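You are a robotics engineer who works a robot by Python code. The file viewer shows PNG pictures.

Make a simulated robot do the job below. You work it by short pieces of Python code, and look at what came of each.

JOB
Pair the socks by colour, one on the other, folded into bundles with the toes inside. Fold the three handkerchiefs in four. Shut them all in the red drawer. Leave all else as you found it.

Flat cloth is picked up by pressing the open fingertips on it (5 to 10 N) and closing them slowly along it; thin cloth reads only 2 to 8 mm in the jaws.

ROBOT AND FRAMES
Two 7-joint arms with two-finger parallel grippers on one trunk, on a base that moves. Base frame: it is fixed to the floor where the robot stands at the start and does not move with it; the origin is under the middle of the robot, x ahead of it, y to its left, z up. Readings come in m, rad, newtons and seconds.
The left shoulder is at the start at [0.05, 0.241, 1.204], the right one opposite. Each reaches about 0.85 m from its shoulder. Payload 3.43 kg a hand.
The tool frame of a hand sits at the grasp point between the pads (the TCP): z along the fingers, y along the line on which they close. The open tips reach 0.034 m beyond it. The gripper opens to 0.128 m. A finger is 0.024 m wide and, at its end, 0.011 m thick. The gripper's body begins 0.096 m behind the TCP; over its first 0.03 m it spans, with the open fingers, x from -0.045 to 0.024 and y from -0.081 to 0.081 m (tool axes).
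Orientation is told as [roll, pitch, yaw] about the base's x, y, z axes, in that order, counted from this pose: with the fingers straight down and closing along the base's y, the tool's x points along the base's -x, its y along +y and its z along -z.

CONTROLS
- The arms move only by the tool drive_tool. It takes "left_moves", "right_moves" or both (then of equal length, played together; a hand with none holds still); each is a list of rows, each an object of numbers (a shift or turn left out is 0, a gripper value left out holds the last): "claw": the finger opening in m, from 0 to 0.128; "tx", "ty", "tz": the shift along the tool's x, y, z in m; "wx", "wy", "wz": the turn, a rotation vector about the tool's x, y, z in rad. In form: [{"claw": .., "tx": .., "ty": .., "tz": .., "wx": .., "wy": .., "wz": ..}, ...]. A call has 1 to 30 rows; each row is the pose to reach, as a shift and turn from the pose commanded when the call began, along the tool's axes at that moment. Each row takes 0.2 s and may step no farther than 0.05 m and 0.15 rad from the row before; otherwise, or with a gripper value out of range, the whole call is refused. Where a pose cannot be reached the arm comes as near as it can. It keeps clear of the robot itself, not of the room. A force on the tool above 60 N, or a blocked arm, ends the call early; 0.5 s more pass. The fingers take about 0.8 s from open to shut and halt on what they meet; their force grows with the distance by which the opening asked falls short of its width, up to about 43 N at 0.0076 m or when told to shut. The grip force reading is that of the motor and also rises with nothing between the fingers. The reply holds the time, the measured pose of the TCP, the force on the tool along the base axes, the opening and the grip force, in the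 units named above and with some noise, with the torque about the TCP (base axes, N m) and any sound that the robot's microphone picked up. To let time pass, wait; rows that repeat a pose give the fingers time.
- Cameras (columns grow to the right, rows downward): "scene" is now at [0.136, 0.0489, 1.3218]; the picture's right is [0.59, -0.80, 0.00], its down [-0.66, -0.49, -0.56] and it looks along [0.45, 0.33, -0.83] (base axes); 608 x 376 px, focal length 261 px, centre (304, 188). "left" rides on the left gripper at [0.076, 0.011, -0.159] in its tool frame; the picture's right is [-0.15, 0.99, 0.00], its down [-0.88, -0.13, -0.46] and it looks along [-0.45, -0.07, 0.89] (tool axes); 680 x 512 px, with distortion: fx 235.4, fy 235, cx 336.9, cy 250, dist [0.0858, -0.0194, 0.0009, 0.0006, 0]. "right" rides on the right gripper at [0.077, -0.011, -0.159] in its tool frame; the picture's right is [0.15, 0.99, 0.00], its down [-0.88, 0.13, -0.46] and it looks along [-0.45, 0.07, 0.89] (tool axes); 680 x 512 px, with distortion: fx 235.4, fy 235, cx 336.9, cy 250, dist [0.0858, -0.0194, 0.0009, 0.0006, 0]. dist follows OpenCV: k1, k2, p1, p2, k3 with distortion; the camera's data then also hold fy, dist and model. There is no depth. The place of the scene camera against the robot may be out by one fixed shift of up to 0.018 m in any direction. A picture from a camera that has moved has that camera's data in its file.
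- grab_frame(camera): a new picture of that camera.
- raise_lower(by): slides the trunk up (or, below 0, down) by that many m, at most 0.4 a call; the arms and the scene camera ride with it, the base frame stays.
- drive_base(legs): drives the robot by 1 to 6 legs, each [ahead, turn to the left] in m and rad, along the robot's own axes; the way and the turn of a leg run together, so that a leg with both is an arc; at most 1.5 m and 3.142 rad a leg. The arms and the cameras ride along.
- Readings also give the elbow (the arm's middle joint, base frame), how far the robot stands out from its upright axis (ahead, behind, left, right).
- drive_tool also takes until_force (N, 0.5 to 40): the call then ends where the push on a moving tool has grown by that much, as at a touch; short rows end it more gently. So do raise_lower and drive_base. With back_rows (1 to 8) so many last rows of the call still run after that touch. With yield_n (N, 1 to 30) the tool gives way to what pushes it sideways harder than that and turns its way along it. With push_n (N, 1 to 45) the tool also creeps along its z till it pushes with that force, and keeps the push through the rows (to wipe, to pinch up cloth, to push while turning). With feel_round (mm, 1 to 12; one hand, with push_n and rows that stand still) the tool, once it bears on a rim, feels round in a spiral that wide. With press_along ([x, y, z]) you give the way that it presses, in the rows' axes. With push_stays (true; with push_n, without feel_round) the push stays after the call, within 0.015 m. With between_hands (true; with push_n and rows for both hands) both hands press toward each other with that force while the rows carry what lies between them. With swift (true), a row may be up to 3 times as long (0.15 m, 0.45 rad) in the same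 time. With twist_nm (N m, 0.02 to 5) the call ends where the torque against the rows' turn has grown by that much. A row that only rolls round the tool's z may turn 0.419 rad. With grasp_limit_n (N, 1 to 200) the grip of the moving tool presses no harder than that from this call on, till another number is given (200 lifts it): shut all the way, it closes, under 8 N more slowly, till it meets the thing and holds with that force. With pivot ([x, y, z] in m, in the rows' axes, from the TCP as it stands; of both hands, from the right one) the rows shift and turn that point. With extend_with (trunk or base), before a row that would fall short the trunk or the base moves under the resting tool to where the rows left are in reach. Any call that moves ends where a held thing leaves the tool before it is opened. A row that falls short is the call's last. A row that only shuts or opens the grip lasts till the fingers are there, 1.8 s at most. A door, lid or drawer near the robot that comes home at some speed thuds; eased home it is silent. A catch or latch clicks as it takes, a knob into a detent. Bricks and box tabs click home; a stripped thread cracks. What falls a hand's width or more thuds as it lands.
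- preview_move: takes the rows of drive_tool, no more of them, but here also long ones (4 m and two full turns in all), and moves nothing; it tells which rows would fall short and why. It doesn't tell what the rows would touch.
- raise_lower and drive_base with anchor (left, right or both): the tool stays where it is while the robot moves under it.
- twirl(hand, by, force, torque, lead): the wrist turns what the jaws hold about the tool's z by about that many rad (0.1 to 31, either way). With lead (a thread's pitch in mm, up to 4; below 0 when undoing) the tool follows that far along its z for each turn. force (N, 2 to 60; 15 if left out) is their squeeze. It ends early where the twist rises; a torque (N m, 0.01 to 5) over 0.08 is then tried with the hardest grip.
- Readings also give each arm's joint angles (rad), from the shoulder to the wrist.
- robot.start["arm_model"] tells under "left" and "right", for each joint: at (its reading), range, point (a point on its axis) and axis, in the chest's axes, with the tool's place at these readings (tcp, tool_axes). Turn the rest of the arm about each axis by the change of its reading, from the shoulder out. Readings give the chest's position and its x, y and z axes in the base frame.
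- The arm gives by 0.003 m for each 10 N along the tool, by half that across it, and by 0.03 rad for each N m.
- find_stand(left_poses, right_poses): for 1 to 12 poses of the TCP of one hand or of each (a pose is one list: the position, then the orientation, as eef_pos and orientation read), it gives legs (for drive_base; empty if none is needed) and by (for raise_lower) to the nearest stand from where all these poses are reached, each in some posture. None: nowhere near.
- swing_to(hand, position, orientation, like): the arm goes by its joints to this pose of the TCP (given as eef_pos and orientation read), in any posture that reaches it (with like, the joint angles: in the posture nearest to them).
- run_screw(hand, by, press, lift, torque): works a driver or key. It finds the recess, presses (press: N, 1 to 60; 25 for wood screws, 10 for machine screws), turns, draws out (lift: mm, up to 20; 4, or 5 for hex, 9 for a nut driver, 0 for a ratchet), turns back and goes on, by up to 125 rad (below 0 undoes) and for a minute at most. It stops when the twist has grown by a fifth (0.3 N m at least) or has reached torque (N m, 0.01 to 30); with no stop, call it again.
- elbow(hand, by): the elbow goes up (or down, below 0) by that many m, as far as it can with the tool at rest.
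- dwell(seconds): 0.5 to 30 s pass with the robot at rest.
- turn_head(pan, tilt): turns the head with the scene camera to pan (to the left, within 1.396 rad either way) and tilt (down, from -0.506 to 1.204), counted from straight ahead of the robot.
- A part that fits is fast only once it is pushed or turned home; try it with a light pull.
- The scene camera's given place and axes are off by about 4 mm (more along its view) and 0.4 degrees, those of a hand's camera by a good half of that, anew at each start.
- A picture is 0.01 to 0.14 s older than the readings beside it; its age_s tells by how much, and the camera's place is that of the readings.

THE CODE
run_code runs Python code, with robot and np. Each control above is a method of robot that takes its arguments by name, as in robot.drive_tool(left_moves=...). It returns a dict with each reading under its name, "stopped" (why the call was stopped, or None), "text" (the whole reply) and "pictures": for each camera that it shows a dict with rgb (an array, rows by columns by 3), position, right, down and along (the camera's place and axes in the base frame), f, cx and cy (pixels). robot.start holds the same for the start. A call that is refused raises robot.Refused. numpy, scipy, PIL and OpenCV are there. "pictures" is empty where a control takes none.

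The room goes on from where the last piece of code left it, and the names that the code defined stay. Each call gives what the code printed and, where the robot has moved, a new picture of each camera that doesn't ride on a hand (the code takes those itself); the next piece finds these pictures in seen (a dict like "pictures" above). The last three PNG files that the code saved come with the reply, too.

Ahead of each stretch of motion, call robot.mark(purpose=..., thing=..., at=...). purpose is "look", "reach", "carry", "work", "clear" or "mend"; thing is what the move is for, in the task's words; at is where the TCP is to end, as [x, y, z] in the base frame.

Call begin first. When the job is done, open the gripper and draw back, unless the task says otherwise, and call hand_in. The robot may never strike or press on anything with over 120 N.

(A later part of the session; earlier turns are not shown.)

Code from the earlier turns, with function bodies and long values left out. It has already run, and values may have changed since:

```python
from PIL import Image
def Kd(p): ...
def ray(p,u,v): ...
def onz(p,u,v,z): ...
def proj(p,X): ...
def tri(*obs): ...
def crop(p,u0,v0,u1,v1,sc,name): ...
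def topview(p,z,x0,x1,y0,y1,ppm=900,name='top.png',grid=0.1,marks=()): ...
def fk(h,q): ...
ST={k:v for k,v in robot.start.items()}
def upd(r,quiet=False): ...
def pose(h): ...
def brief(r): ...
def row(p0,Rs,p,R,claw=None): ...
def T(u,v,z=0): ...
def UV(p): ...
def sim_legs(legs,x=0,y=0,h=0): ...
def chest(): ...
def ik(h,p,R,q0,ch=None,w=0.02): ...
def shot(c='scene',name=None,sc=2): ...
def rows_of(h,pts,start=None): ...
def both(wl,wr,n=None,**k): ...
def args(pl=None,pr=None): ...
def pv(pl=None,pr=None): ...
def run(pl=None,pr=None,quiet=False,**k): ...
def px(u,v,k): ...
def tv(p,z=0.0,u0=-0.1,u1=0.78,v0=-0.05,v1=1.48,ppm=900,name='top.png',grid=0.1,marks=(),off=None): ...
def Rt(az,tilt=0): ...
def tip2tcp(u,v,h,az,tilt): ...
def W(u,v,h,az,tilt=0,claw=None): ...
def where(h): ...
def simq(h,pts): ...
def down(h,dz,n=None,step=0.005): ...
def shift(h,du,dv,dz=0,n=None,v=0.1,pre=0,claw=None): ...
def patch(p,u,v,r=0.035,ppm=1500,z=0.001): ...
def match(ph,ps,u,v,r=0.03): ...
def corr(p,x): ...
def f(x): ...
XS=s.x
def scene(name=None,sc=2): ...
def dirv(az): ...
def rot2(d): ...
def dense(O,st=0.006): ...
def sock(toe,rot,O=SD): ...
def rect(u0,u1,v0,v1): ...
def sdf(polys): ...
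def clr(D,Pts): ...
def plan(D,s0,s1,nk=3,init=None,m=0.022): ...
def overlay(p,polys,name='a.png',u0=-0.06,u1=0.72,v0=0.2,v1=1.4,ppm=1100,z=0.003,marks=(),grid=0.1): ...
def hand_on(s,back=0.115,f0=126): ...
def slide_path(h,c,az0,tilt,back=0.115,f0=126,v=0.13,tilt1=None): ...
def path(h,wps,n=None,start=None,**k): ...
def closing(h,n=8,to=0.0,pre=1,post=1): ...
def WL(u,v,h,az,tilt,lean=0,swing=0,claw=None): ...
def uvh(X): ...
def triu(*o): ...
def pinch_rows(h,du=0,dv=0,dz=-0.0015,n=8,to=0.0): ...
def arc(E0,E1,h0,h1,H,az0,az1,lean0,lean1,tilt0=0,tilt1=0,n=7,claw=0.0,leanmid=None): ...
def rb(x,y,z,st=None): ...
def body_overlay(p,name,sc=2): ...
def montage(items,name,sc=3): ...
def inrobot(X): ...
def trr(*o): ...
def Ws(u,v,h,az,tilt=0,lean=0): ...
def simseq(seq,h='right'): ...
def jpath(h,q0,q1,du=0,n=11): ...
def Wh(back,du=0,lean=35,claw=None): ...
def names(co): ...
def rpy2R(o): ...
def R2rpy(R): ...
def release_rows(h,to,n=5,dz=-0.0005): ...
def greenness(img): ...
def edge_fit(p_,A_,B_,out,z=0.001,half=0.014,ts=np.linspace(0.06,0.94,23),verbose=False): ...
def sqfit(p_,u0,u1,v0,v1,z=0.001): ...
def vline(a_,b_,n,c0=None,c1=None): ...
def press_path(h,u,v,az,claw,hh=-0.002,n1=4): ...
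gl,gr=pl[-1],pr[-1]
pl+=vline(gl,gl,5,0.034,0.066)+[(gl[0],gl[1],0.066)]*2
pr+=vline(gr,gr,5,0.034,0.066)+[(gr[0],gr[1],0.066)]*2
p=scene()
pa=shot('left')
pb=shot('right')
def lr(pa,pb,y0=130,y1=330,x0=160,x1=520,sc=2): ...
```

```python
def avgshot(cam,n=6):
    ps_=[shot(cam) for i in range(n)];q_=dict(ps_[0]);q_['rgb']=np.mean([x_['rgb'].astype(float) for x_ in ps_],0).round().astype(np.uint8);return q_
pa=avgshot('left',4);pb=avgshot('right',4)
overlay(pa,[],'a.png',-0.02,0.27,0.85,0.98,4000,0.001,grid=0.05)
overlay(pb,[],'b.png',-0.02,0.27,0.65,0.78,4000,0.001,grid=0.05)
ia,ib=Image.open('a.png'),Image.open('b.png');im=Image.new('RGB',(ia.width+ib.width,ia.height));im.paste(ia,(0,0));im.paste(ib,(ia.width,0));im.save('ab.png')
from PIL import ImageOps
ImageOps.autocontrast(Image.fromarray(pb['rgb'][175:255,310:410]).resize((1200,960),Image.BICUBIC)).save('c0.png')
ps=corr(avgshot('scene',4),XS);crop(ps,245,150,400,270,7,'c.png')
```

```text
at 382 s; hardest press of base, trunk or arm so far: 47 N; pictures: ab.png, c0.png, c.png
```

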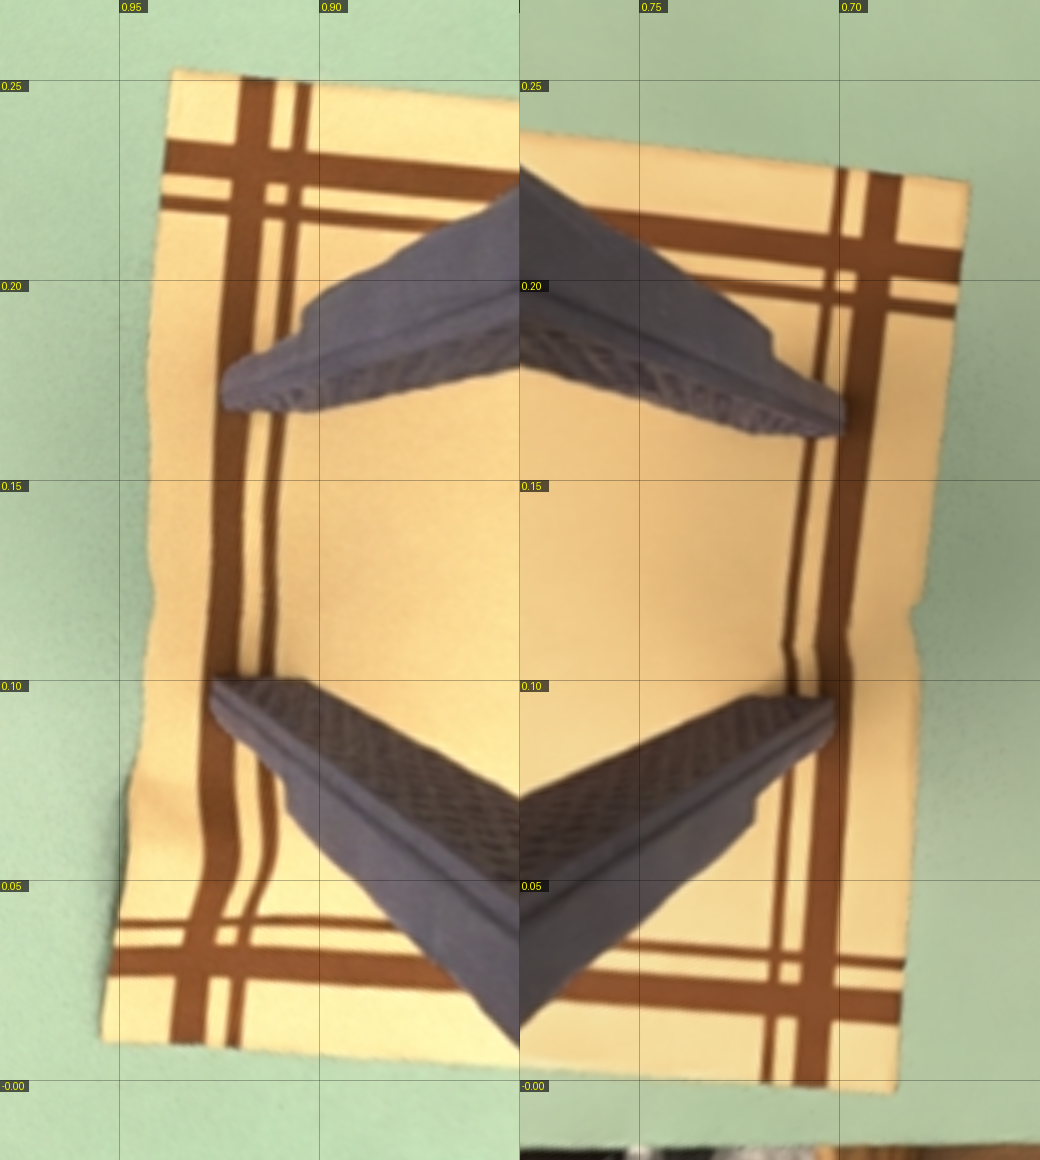

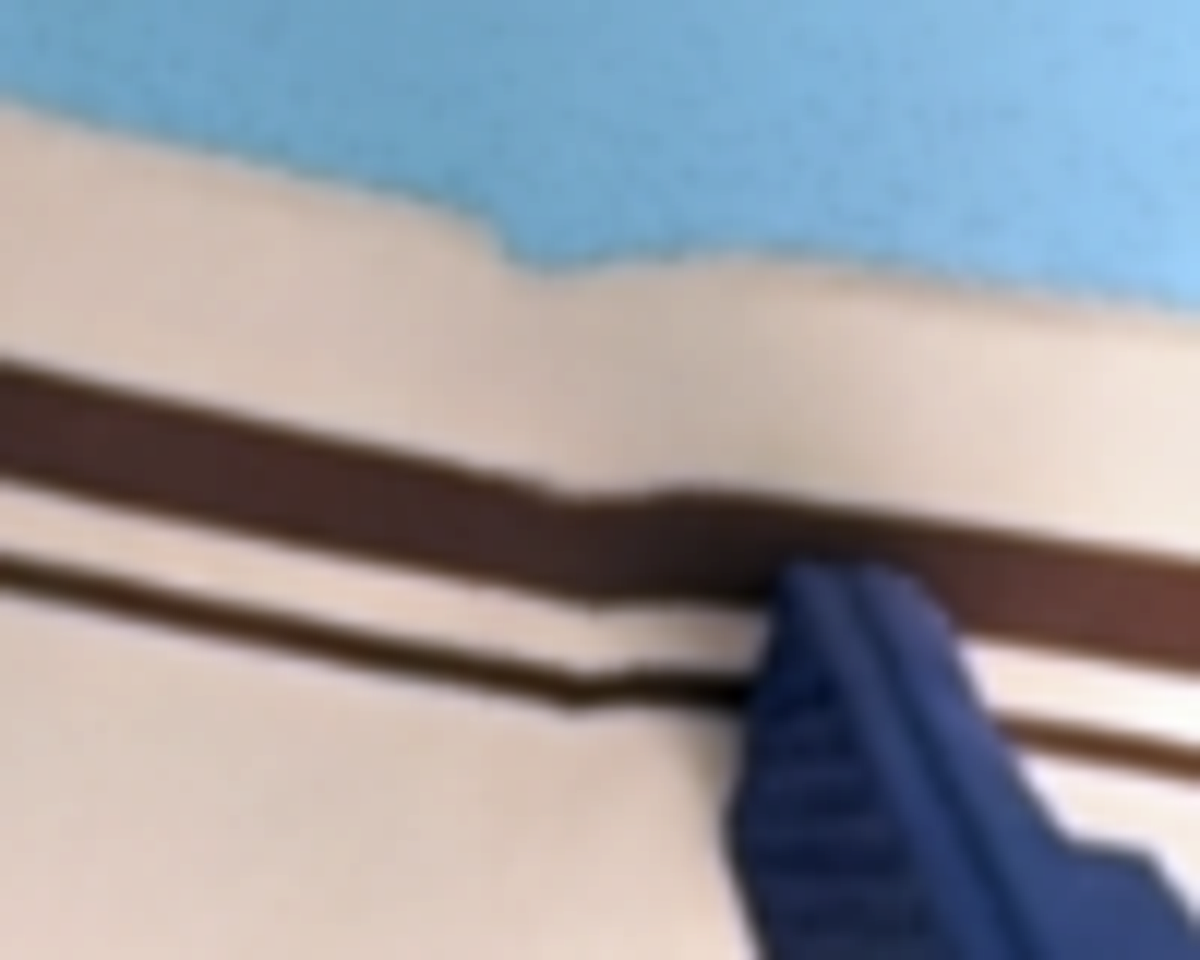

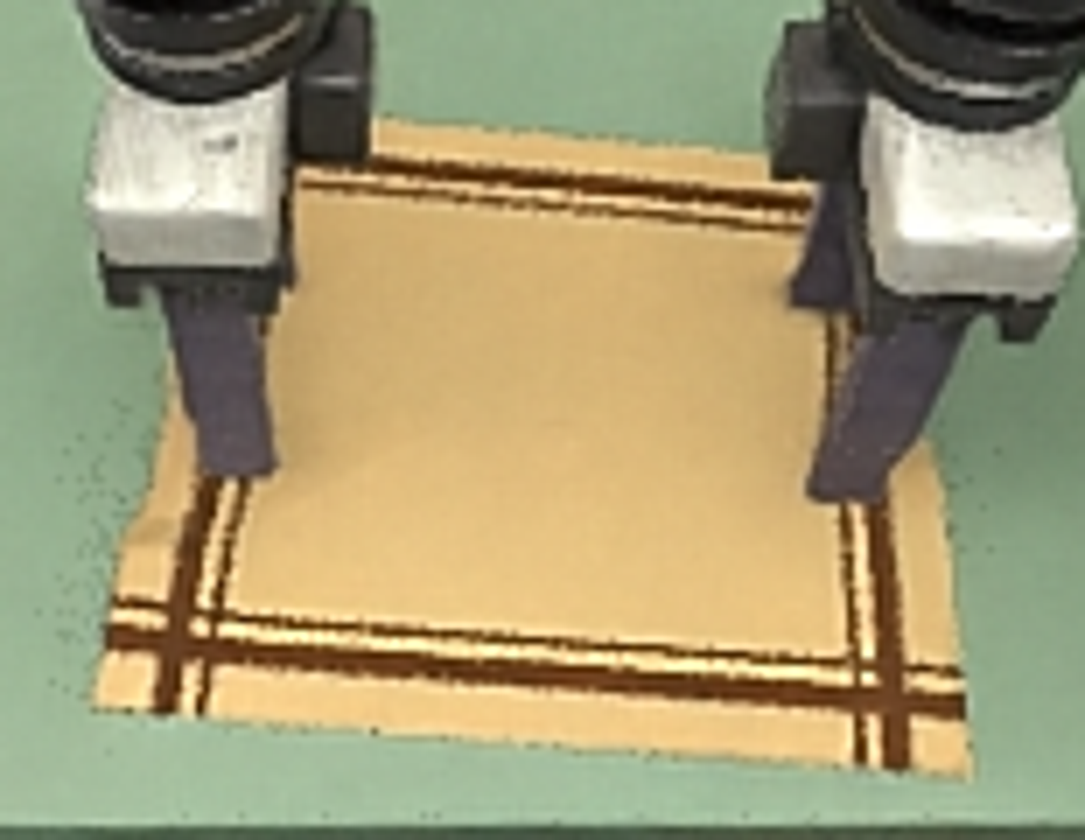

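```python
def hop(h,u,v,az,claw,hh,up=0.010):
    w_=where(h);p_,R_=pose(h)
    g=W(u,v,hh,az,0,claw);a_=W(u,v,up,az,0,claw)
    c_=ST[h+'_opening']
    # rows are counted from the commanded pose, which lies about 2.5 mm under the measured one while pressing
    return [(p_+[0,0,0.008],R_,c_),(p_+[0,0,up+0.002],R_,c_),((p_+[0,0,up]+a_[0])/2+[0,0,0.002],a_[1],claw),(a_[0]+[0,0,0.002],a_[1],claw),(a_[0]+[0,0,0.002],a_[1],claw)]
pl=hop('left',0.123,0.914,-94,0.08,0);pr=hop('right',0.111,0.712,86,0.08,0)
run(pl,pr,quiet=True);print(where('left'),where('right'),ST['left_opening'],ST['right_opening'])
gl=W(0.123,0.914,-0.0018,-94,0);gr=W(0.111,0.712,-0.0024,86,0)
pl=vline(pose('left'),gl,4)+[gl];pr=vline(pose('right'),gr,4)+[gr]
pl+=vline(gl,gl,7,0.08,0.108)+[(gl[0],gl[1],0.108)]*2;pr+=vline(gr,gr,7,0.08,0.120)+[(gr[0],gr[1],0.120)]*2
run(pl,pr);print(where('left'),where('right'))
def sidev(pa,pb,vl=0.915,vr=0.715,u0=-0.04,u1=0.29,ppm=3300,z=0.001):
    overlay(pa,[],'a.png',u0,u1,vl-0.075,vl+0.075,ppm,z,grid=0.05);overlay(pb,[],'b.png',u0,u1,vr-0.075,vr+0.075,ppm,z,grid=0.05)
    ia,ib=Image.open('a.png'),Image.open('b.png');im=Image.new('RGB',(ia.width+ib.width,ia.height));im.paste(ia,(0,0));im.paste(ib,(ia.width,0));im.save('ab.png')
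    import os;os.remove('a.png');os.remove('b.png')
p=scene();crop(p,240,130,410,280,6,'c.png');pa=shot('left');pb=shot('right');sidev(pa,pb)
```

```text
[0.121  0.9145 0.009 ] [0.1107 0.7113 0.009 ] 0.0796 0.0796
t=386.5 stopped=None
  left [0.6331, 0.9607, 0.8151] [0.0, -0.002, -1.562] F [3.0, -0.8, 7.0] open 0.1084 gf 0.0 q [1.262, 0.323, -1.621, 1.4, 1.306, -1.377, -0.541] elb [0.464, 1.201, 1.114]
  right [0.6366, 0.7606, 0.8142] [0.0, 0.003, 1.583] F [2.8, 0.6, 6.7] open 0.1195 gf 0.0 q [1.051, 0.517, -1.342, 1.569, 1.124, -1.531, -0.482] elb [0.485, 0.503, 1.071]
  > left joints allow a turn about the tool's z of: [2.443, -4.363]
  > right joints allow a turn about the tool's z of: [4.014, -2.618]
  > hardest press of base, trunk or arm so far: 47 N
  > stops so far: 1
[0.1243 0.9137 0.0011] [1.112e-01 7.140e-01 2.000e-04]
at 387 s; hardest press of base, trunk or arm so far: 47 N; pictures: scene, c.png, ab.png
```

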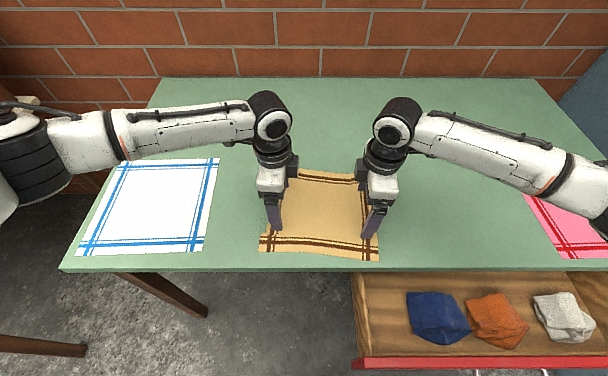

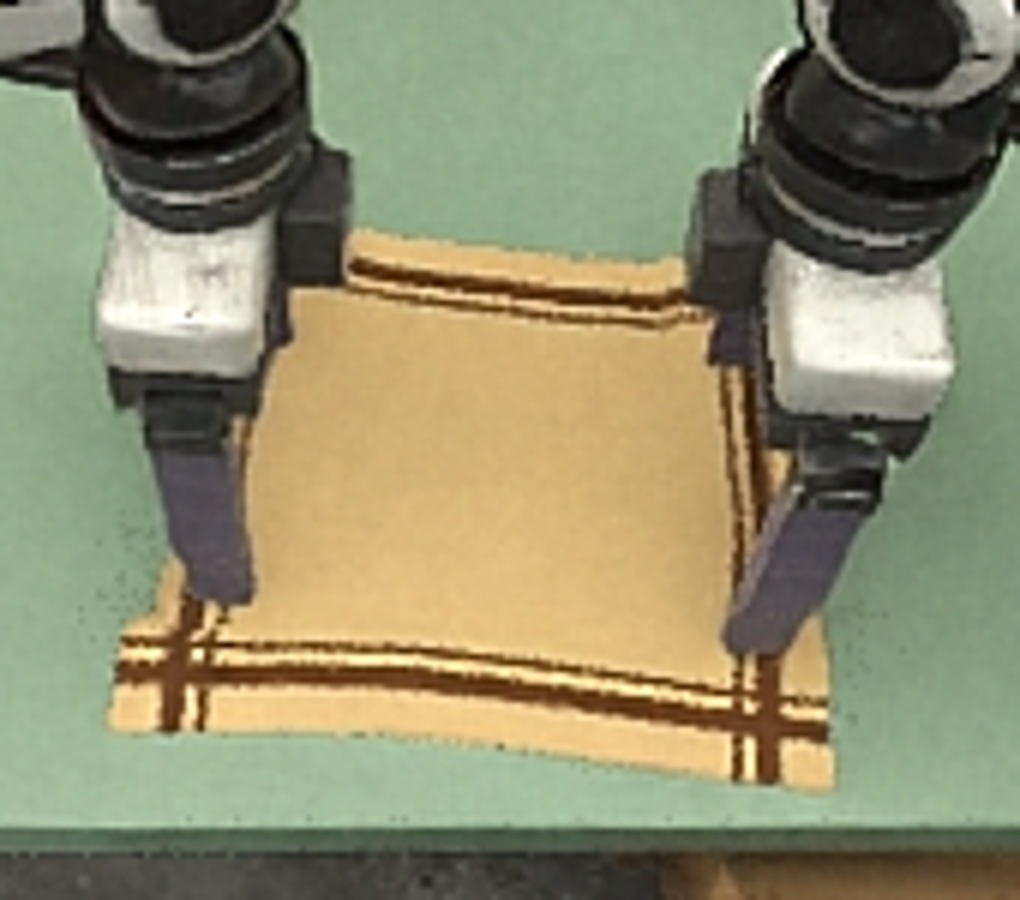

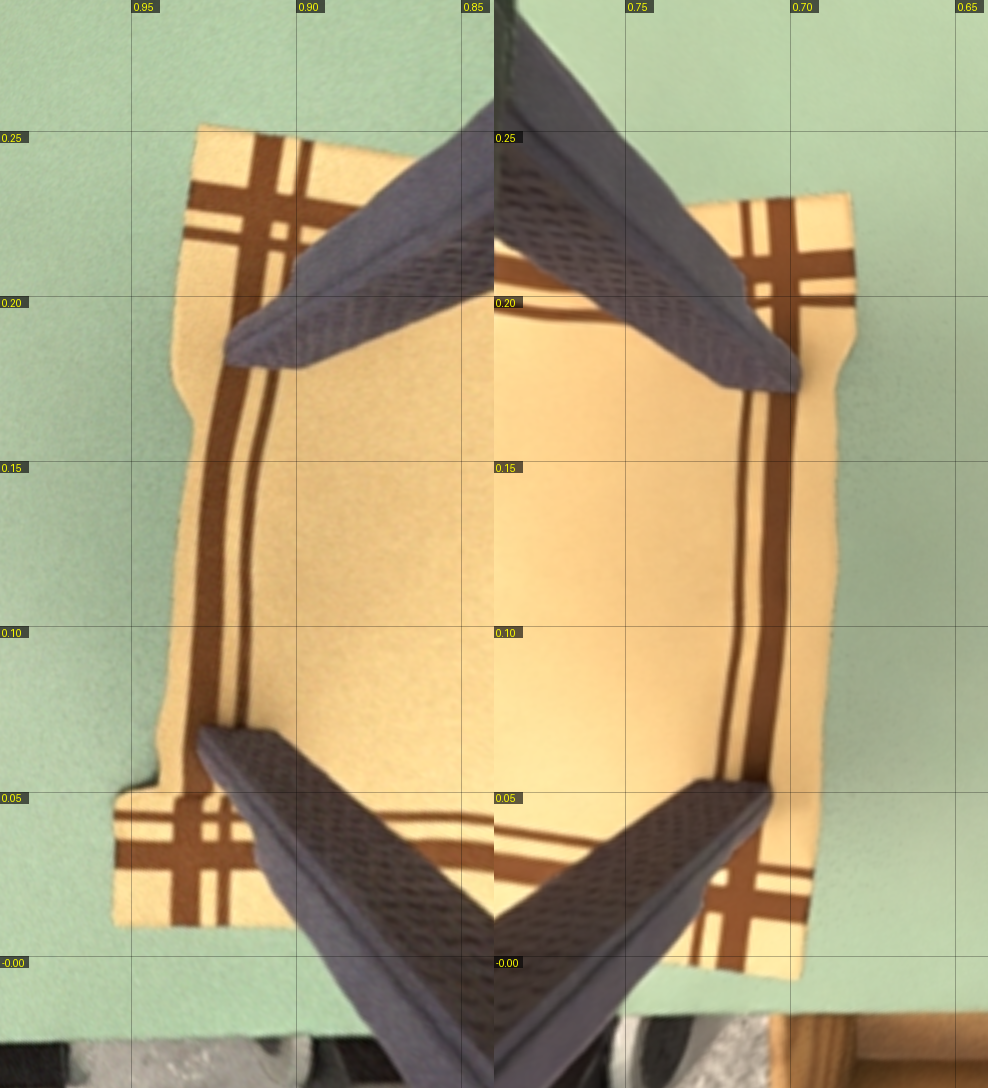

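```python
gl=pose('left');gr=pose('right')
pl=vline(gl,gl,10,0.108,0.066)+[(gl[0],gl[1],0.066)];pr=vline(gr,gr,10,0.12,0.068)+[(gr[0],gr[1],0.068)]
run(pl,pr);print(where('left'),where('right'))
p=scene();crop(p,240,130,410,280,6,'c.png');pa=shot('left');pb=shot('right');sidev(pa,pb)
```

```text
t=391.6 stopped=None
  left [0.6327, 0.9606, 0.8151] [0.0, -0.002, -1.564] F [1.2, -0.8, 7.1] open 0.0655 gf 1.4 q [1.26, 0.325, -1.621, 1.401, 1.304, -1.377, -0.543] elb [0.464, 1.201, 1.113]
  right [0.6372, 0.7598, 0.8142] [0.0, 0.003, 1.58] F [2.9, 2.3, 7.0] open 0.0666 gf 0.1 q [1.051, 0.517, -1.34, 1.567, 1.122, -1.532, -0.482] elb [0.485, 0.503, 1.071]
  > left joints allow a turn about the tool's z of: [2.443, -4.363]
  > right joints allow a turn about the tool's z of: [4.014, -2.618]
  > hardest press of base, trunk or arm so far: 47 N
  > stops so far: 1
[0.1239 0.9136 0.0011] [1.117e-01 7.132e-01 2.000e-04]
at 392 s; hardest press of base, trunk or arm so far: 47 N; pictures: scene, c.png, ab.png
```

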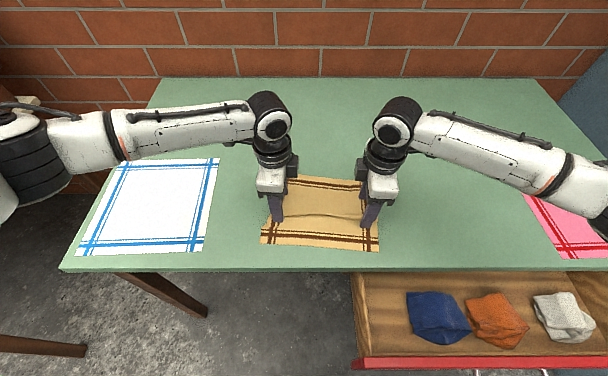

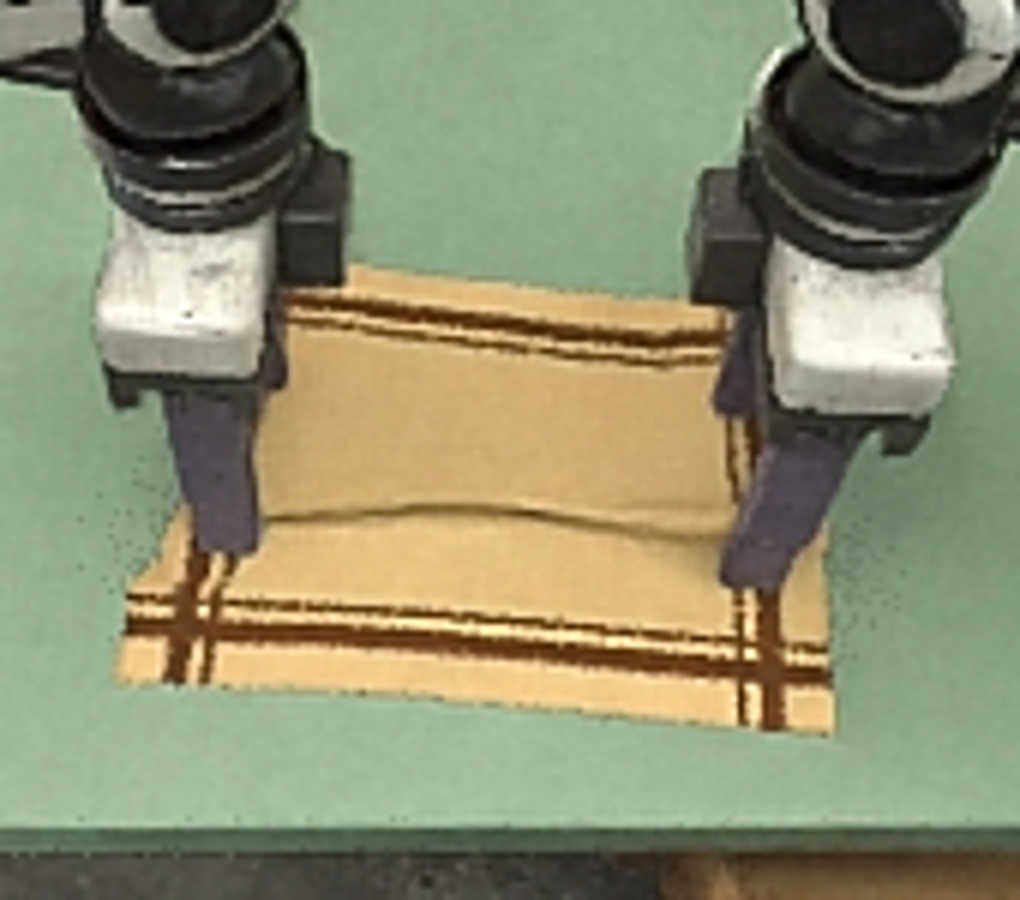

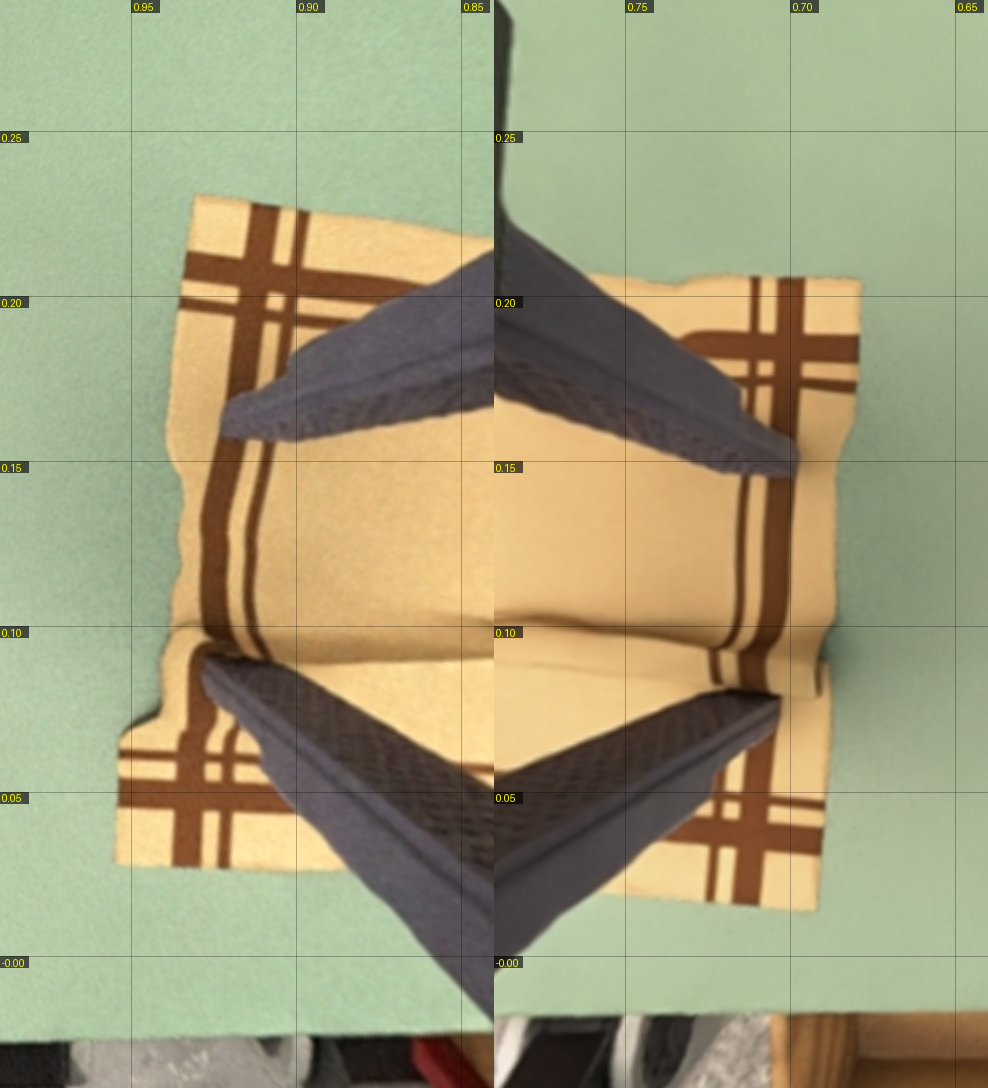

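```python
gl=pose('left');gr=pose('right')
pl=vline(gl,gl,9,0.066,0.026)+[(gl[0],gl[1],0.026)];pr=vline(gr,gr,9,0.067,0.026)+[(gr[0],gr[1],0.026)]
run(pl,pr);print(where('left'),where('right'))
p=scene();crop(p,240,130,410,280,6,'c.png');pa=shot('left');pb=shot('right');sidev(pa,pb)
```

```text
t=395.6 stopped=None
  left [0.6328, 0.9604, 0.8151] [0.002, 0.002, -1.56] F [0.1, 0.7, 7.3] open 0.0248 gf 0.6 q [1.26, 0.321, -1.62, 1.4, 1.3, -1.381, -0.536] elb [0.464, 1.201, 1.113]
  right [0.6371, 0.7596, 0.8142] [0.002, -0.004, 1.581] F [1.1, 0.1, 7.7] open 0.0248 gf 0.4 q [1.047, 0.52, -1.335, 1.569, 1.126, -1.527, -0.487] elb [0.485, 0.501, 1.071]
  > left joints allow a turn about the tool's z of: [2.443, -4.363]
  > right joints allow a turn about the tool's z of: [4.014, -2.618]
  > hardest press of base, trunk or arm so far: 47 N
  > stops so far: 1
[0.124  0.9131 0.0011] [1.115e-01 7.125e-01 2.000e-04]
at 396 s; hardest press of base, trunk or arm so far: 47 N; pictures: scene, c.png, ab.png
```

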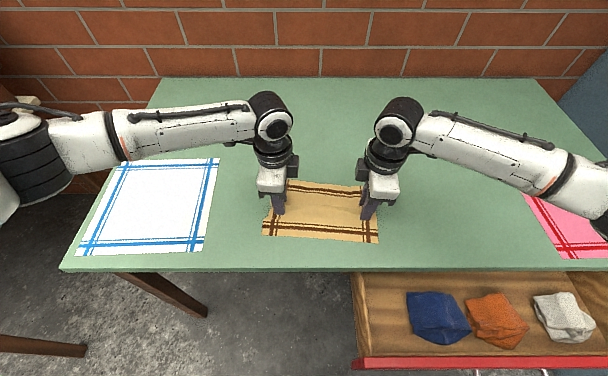

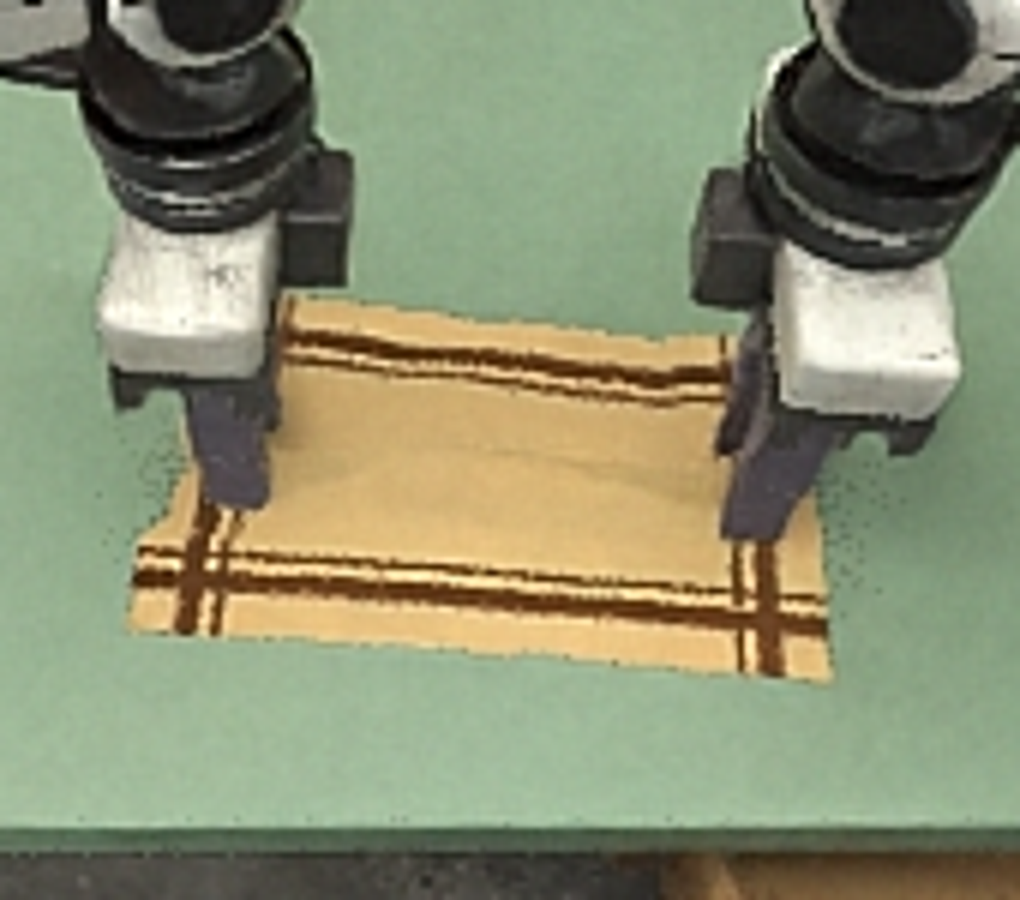

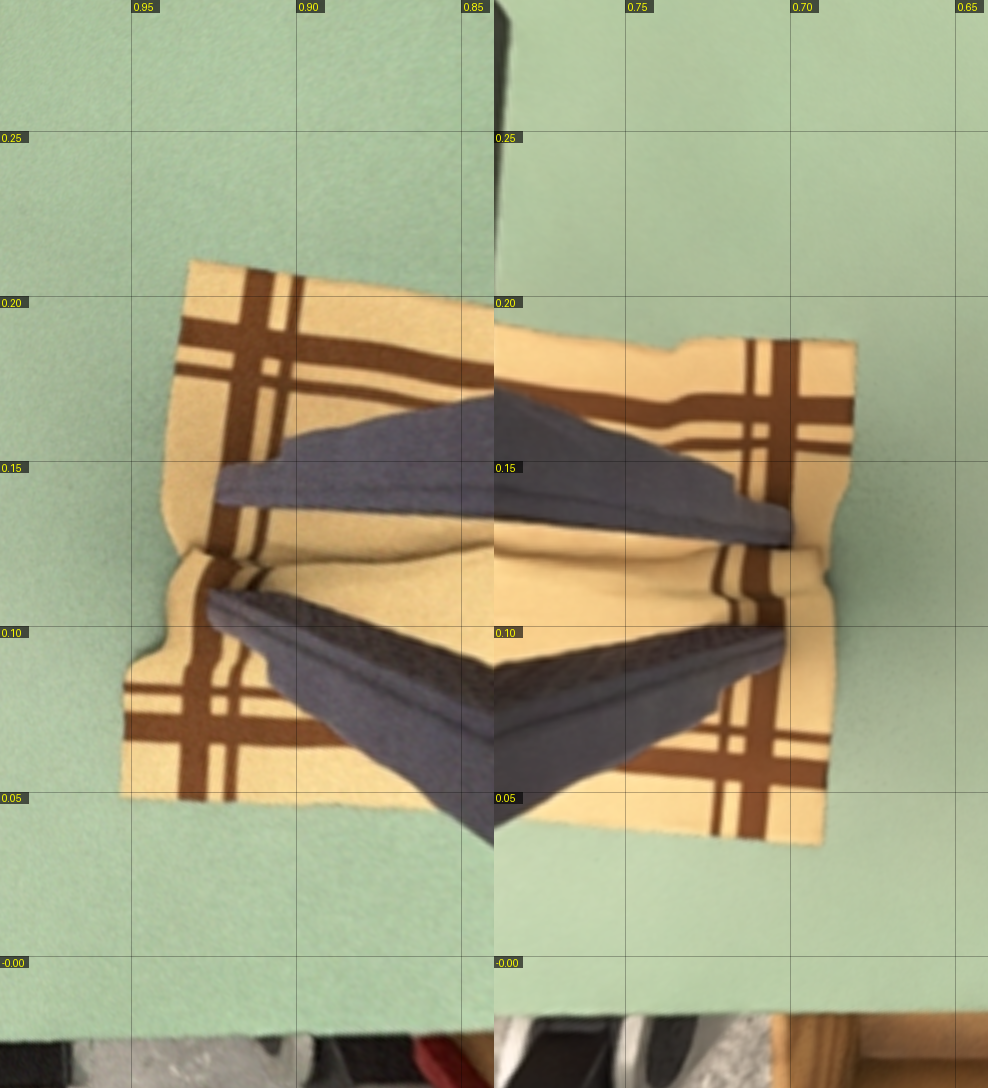

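```python
gl=pose('left');gr=pose('right')
pl=vline(gl,gl,4,0.025,0.0)+[(gl[0],gl[1],0.0)];pr=vline(gr,gr,4,0.025,0.0)+[(gr[0],gr[1],0.0)]
run(pl,pr)
robot.mark(purpose="work",thing="yellow handkerchief",at=list(T(0.115,0.712,0.15)))
if ST['left_opening']>0.0005 and ST['right_opening']>0.0005:
    pl,pr=both([W(0.124,0.9135,0.06,-93,0),W(0.122,0.9135,0.125,-90,0)],[W(0.112,0.712,0.06,87,0),W(0.122,0.7115,0.125,90,0)],v=0.08)
    run(pl,pr)
print(where('left'),where('right'))
p=scene();crop(p,230,110,420,280,6,'c.png');pa=shot('left');pb=shot('right');lr(pa,pb)
```

```text
t=398.0 stopped=None
  left [0.633, 0.9604, 0.8151] [0.005, 0.0, -1.566] F [0.5, 0.5, 7.7] open 0.0018 gf 43.1 q [1.258, 0.323, -1.62, 1.405, 1.295, -1.377, -0.539] elb [0.464, 1.201, 1.113]
  right [0.6367, 0.7599, 0.8142] [0.0, 0.002, 1.583] F [0.9, -0.6, 9.4] open 0.0018 gf 43.3 q [1.049, 0.517, -1.339, 1.569, 1.122, -1.532, -0.485] elb [0.485, 0.502, 1.071]
  > left joints allow a turn about the tool's z of: [2.443, -4.363]
  > right joints allow a turn about the tool's z of: [4.014, -2.618]
  > hardest press of base, trunk or arm so far: 47 N
  > stops so far: 1
t=400.4 stopped=None
  left [0.6313, 0.9606, 0.9361] [-0.002, 0.002, -1.487] F [1.3, -0.2, 0.1] open 0.0018 gf 43.6 q [1.447, 0.365, -1.508, 1.534, 1.456, -1.588, -0.412] elb [0.472, 1.215, 1.17]
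  right [0.6482, 0.7588, 0.9363] [0.002, 0.0, 1.651] F [2.3, 0.0, 3.2] open 0.0018 gf 42.7 q [1.246, 0.534, -1.234, 1.648, 1.304, -1.752, -0.52] elb [0.505, 0.499, 1.124]
  > left joints allow a turn about the tool's z of: [2.443, -3.491]
  > right joints allow a turn about the tool's z of: [3.491, -2.443]
  > hardest press of base, trunk or arm so far: 47 N
  > stops so far: 1
[0.1224 0.9135 0.1221] [0.1225 0.7111 0.1223]
at 401 s; hardest press of base, trunk or arm so far: 47 N; pictures: scene, c.png, lr.png
```

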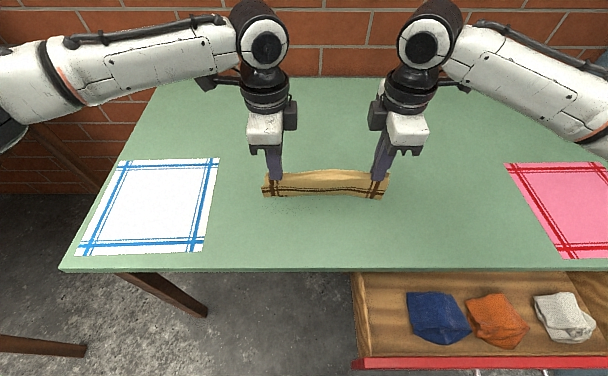

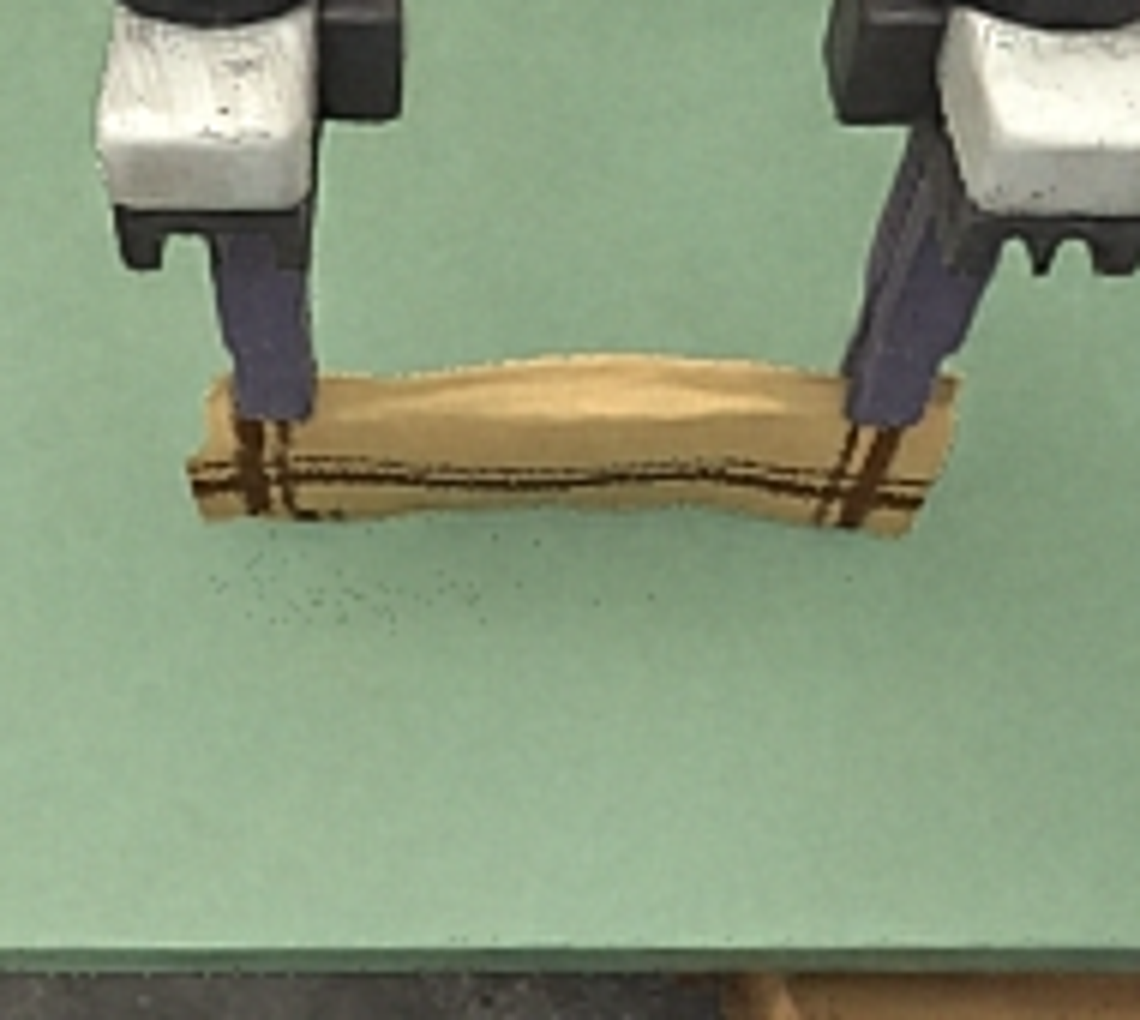

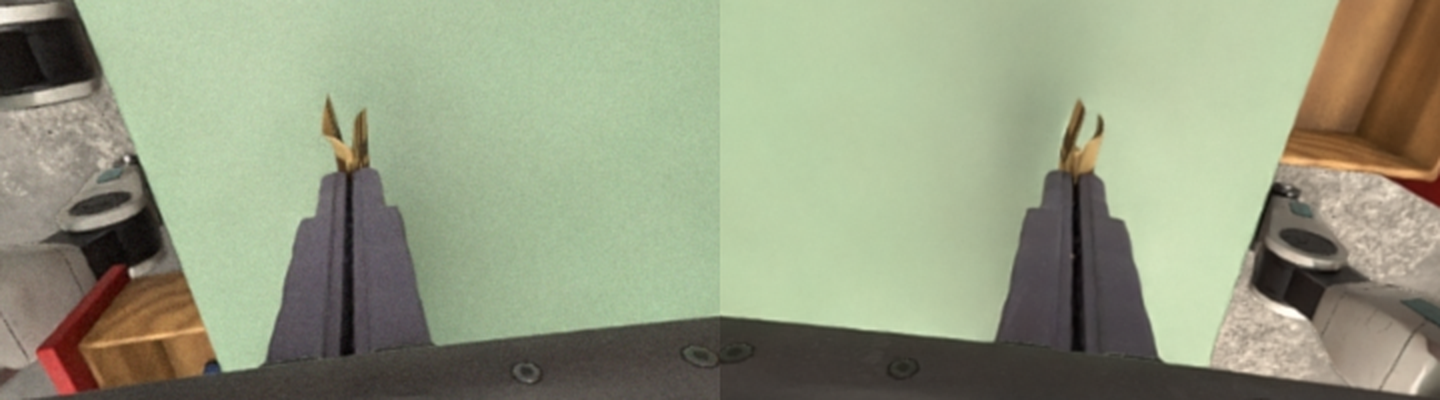

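```python
robot.mark(purpose="mend",thing="yellow handkerchief",at=list(T(0.125,0.712,0.034)))
pl,pr=both([W(0.125,0.9135,0.04,-90,0)],[W(0.125,0.7115,0.04,90,0)],v=0.07)
run(pl,pr,quiet=True)
print(where('left'),where('right'))
p=scene();crop(p,230,110,420,280,6,'c.png');pa=shot('left');pb=shot('right');lr(pa,pb,150,290,250,430,4)
```

```text
[0.125  0.9139 0.0393] [0.1247 0.7111 0.0402]
at 404 s; hardest press of base, trunk or arm so far: 47 N; pictures: scene, c.png, lr.png
```

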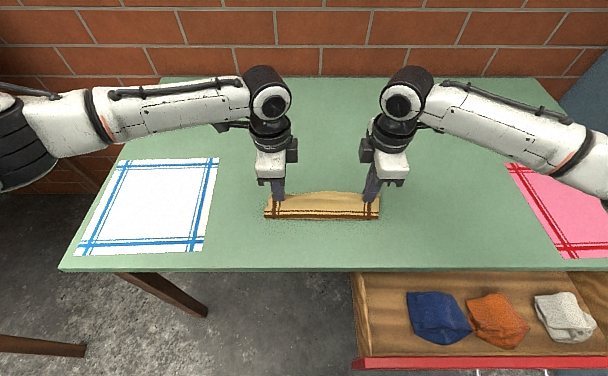

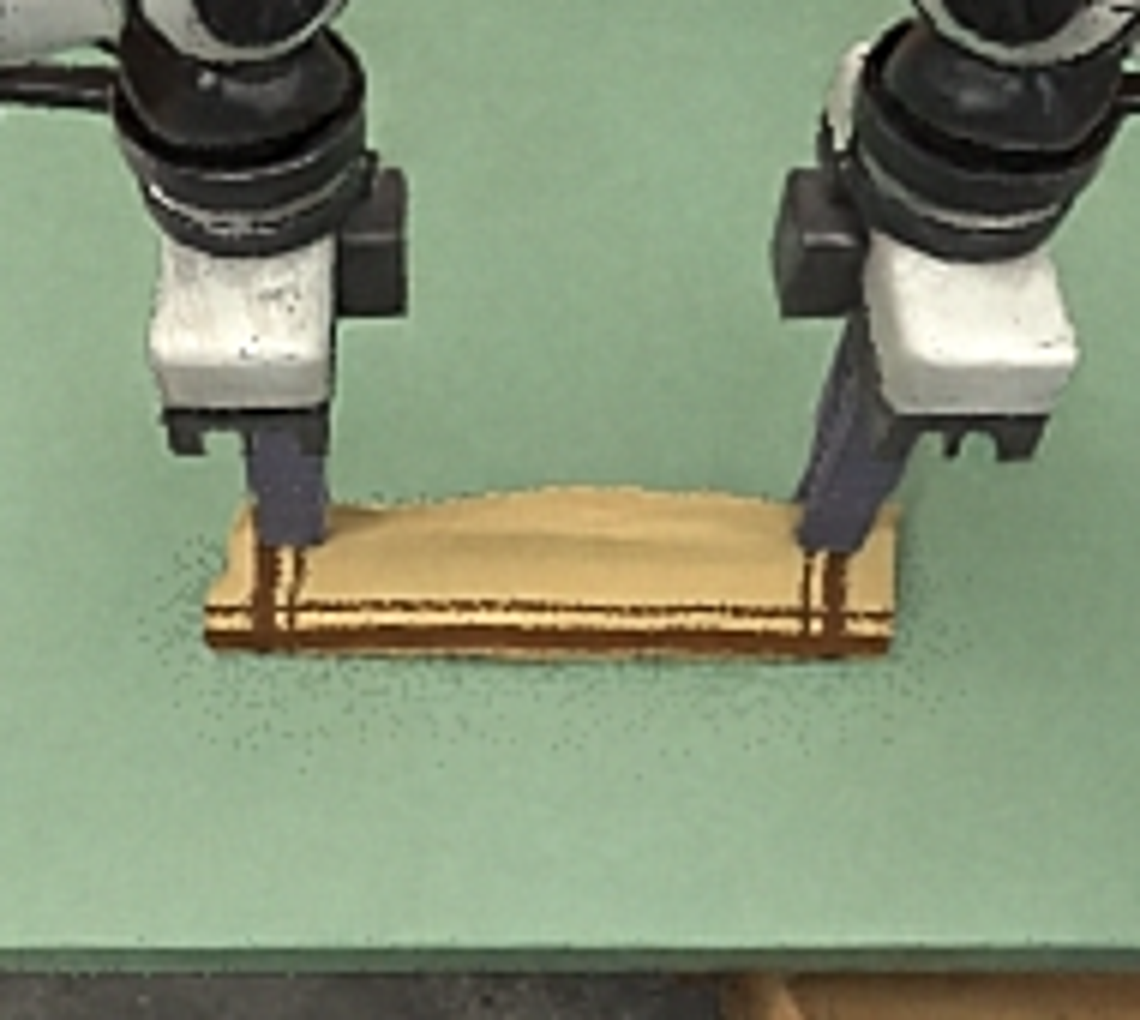

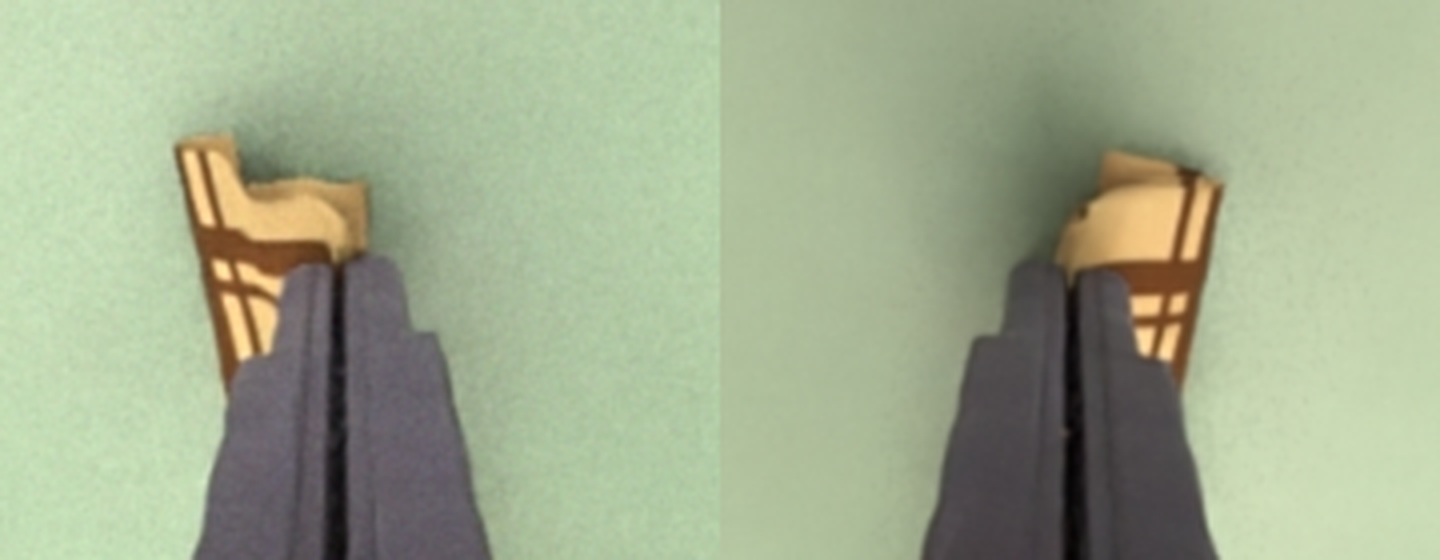

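```python
robot.mark(purpose="work",thing="yellow handkerchief",at=list(T(0.05,0.75,0.04)))
wl=[WL(0.10,0.93,0.028,-90,0,-15),WL(0.07,0.95,0.009,-90,0,-35)]
wr=[WL(0.10,0.728,0.028,90,0,15),WL(0.07,0.748,0.009,90,0,35)]
pl,pr=both(wl,wr,v=0.07,w=0.45)
t=pv(pl,pr)
if 'short' not in t:
    run(pl,pr,quiet=True)
    p=scene();crop(p,210,130,400,300,5,'c0.png')
    robot.mark(purpose="clear",thing="yellow handkerchief",at=list(T(0.03,0.748,0.07)))
    pl,pr=both([WL(0.072,0.95,0.021,-90,0,-35,claw=0.04)],[WL(0.072,0.748,0.021,90,0,35,claw=0.04)],n=5,ease=False)
    run(pl+pl[-1:],pr+pr[-1:])
print(where('left'),where('right'))
p=scene();crop(p,210,130,400,300,5,'c.png');pa=shot('left');pb=shot('right');lr(pa,pb,130,310,210,470,2.8)
```

```text
preview(9 rows): every row is in reach
t=407.4 stopped=None
  left [0.5582, 0.9912, 0.8286] [0.609, -0.004, -1.491] F [0.3, 0.0, 0.7] open 0.04 gf 0.1 q [1.182, 0.579, -1.878, 2.166, 0.389, -1.457, 0.227] elb [0.419, 1.272, 1.098]
  right [0.5752, 0.7896, 0.8289] [-0.607, -0.002, 1.654] F [1.1, -0.6, 2.7] open 0.04 gf 0.1 q [0.902, 0.597, -1.587, 2.159, 0.286, -1.562, 0.016] elb [0.453, 0.478, 1.04]
  > left joints allow a turn about the tool's z of: [3.84, -4.014]
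  > right joints allow a turn about the tool's z of: [3.491, -3.84]
  > hardest press of base, trunk or arm so far: 47 N
  > stops so far: 1
[0.0716 0.9504 0.0207] [0.0718 0.7477 0.021 ]
at 408 s; hardest press of base, trunk or arm so far: 47 N; pictures: scene, c0.png, c.png, lr.png
```

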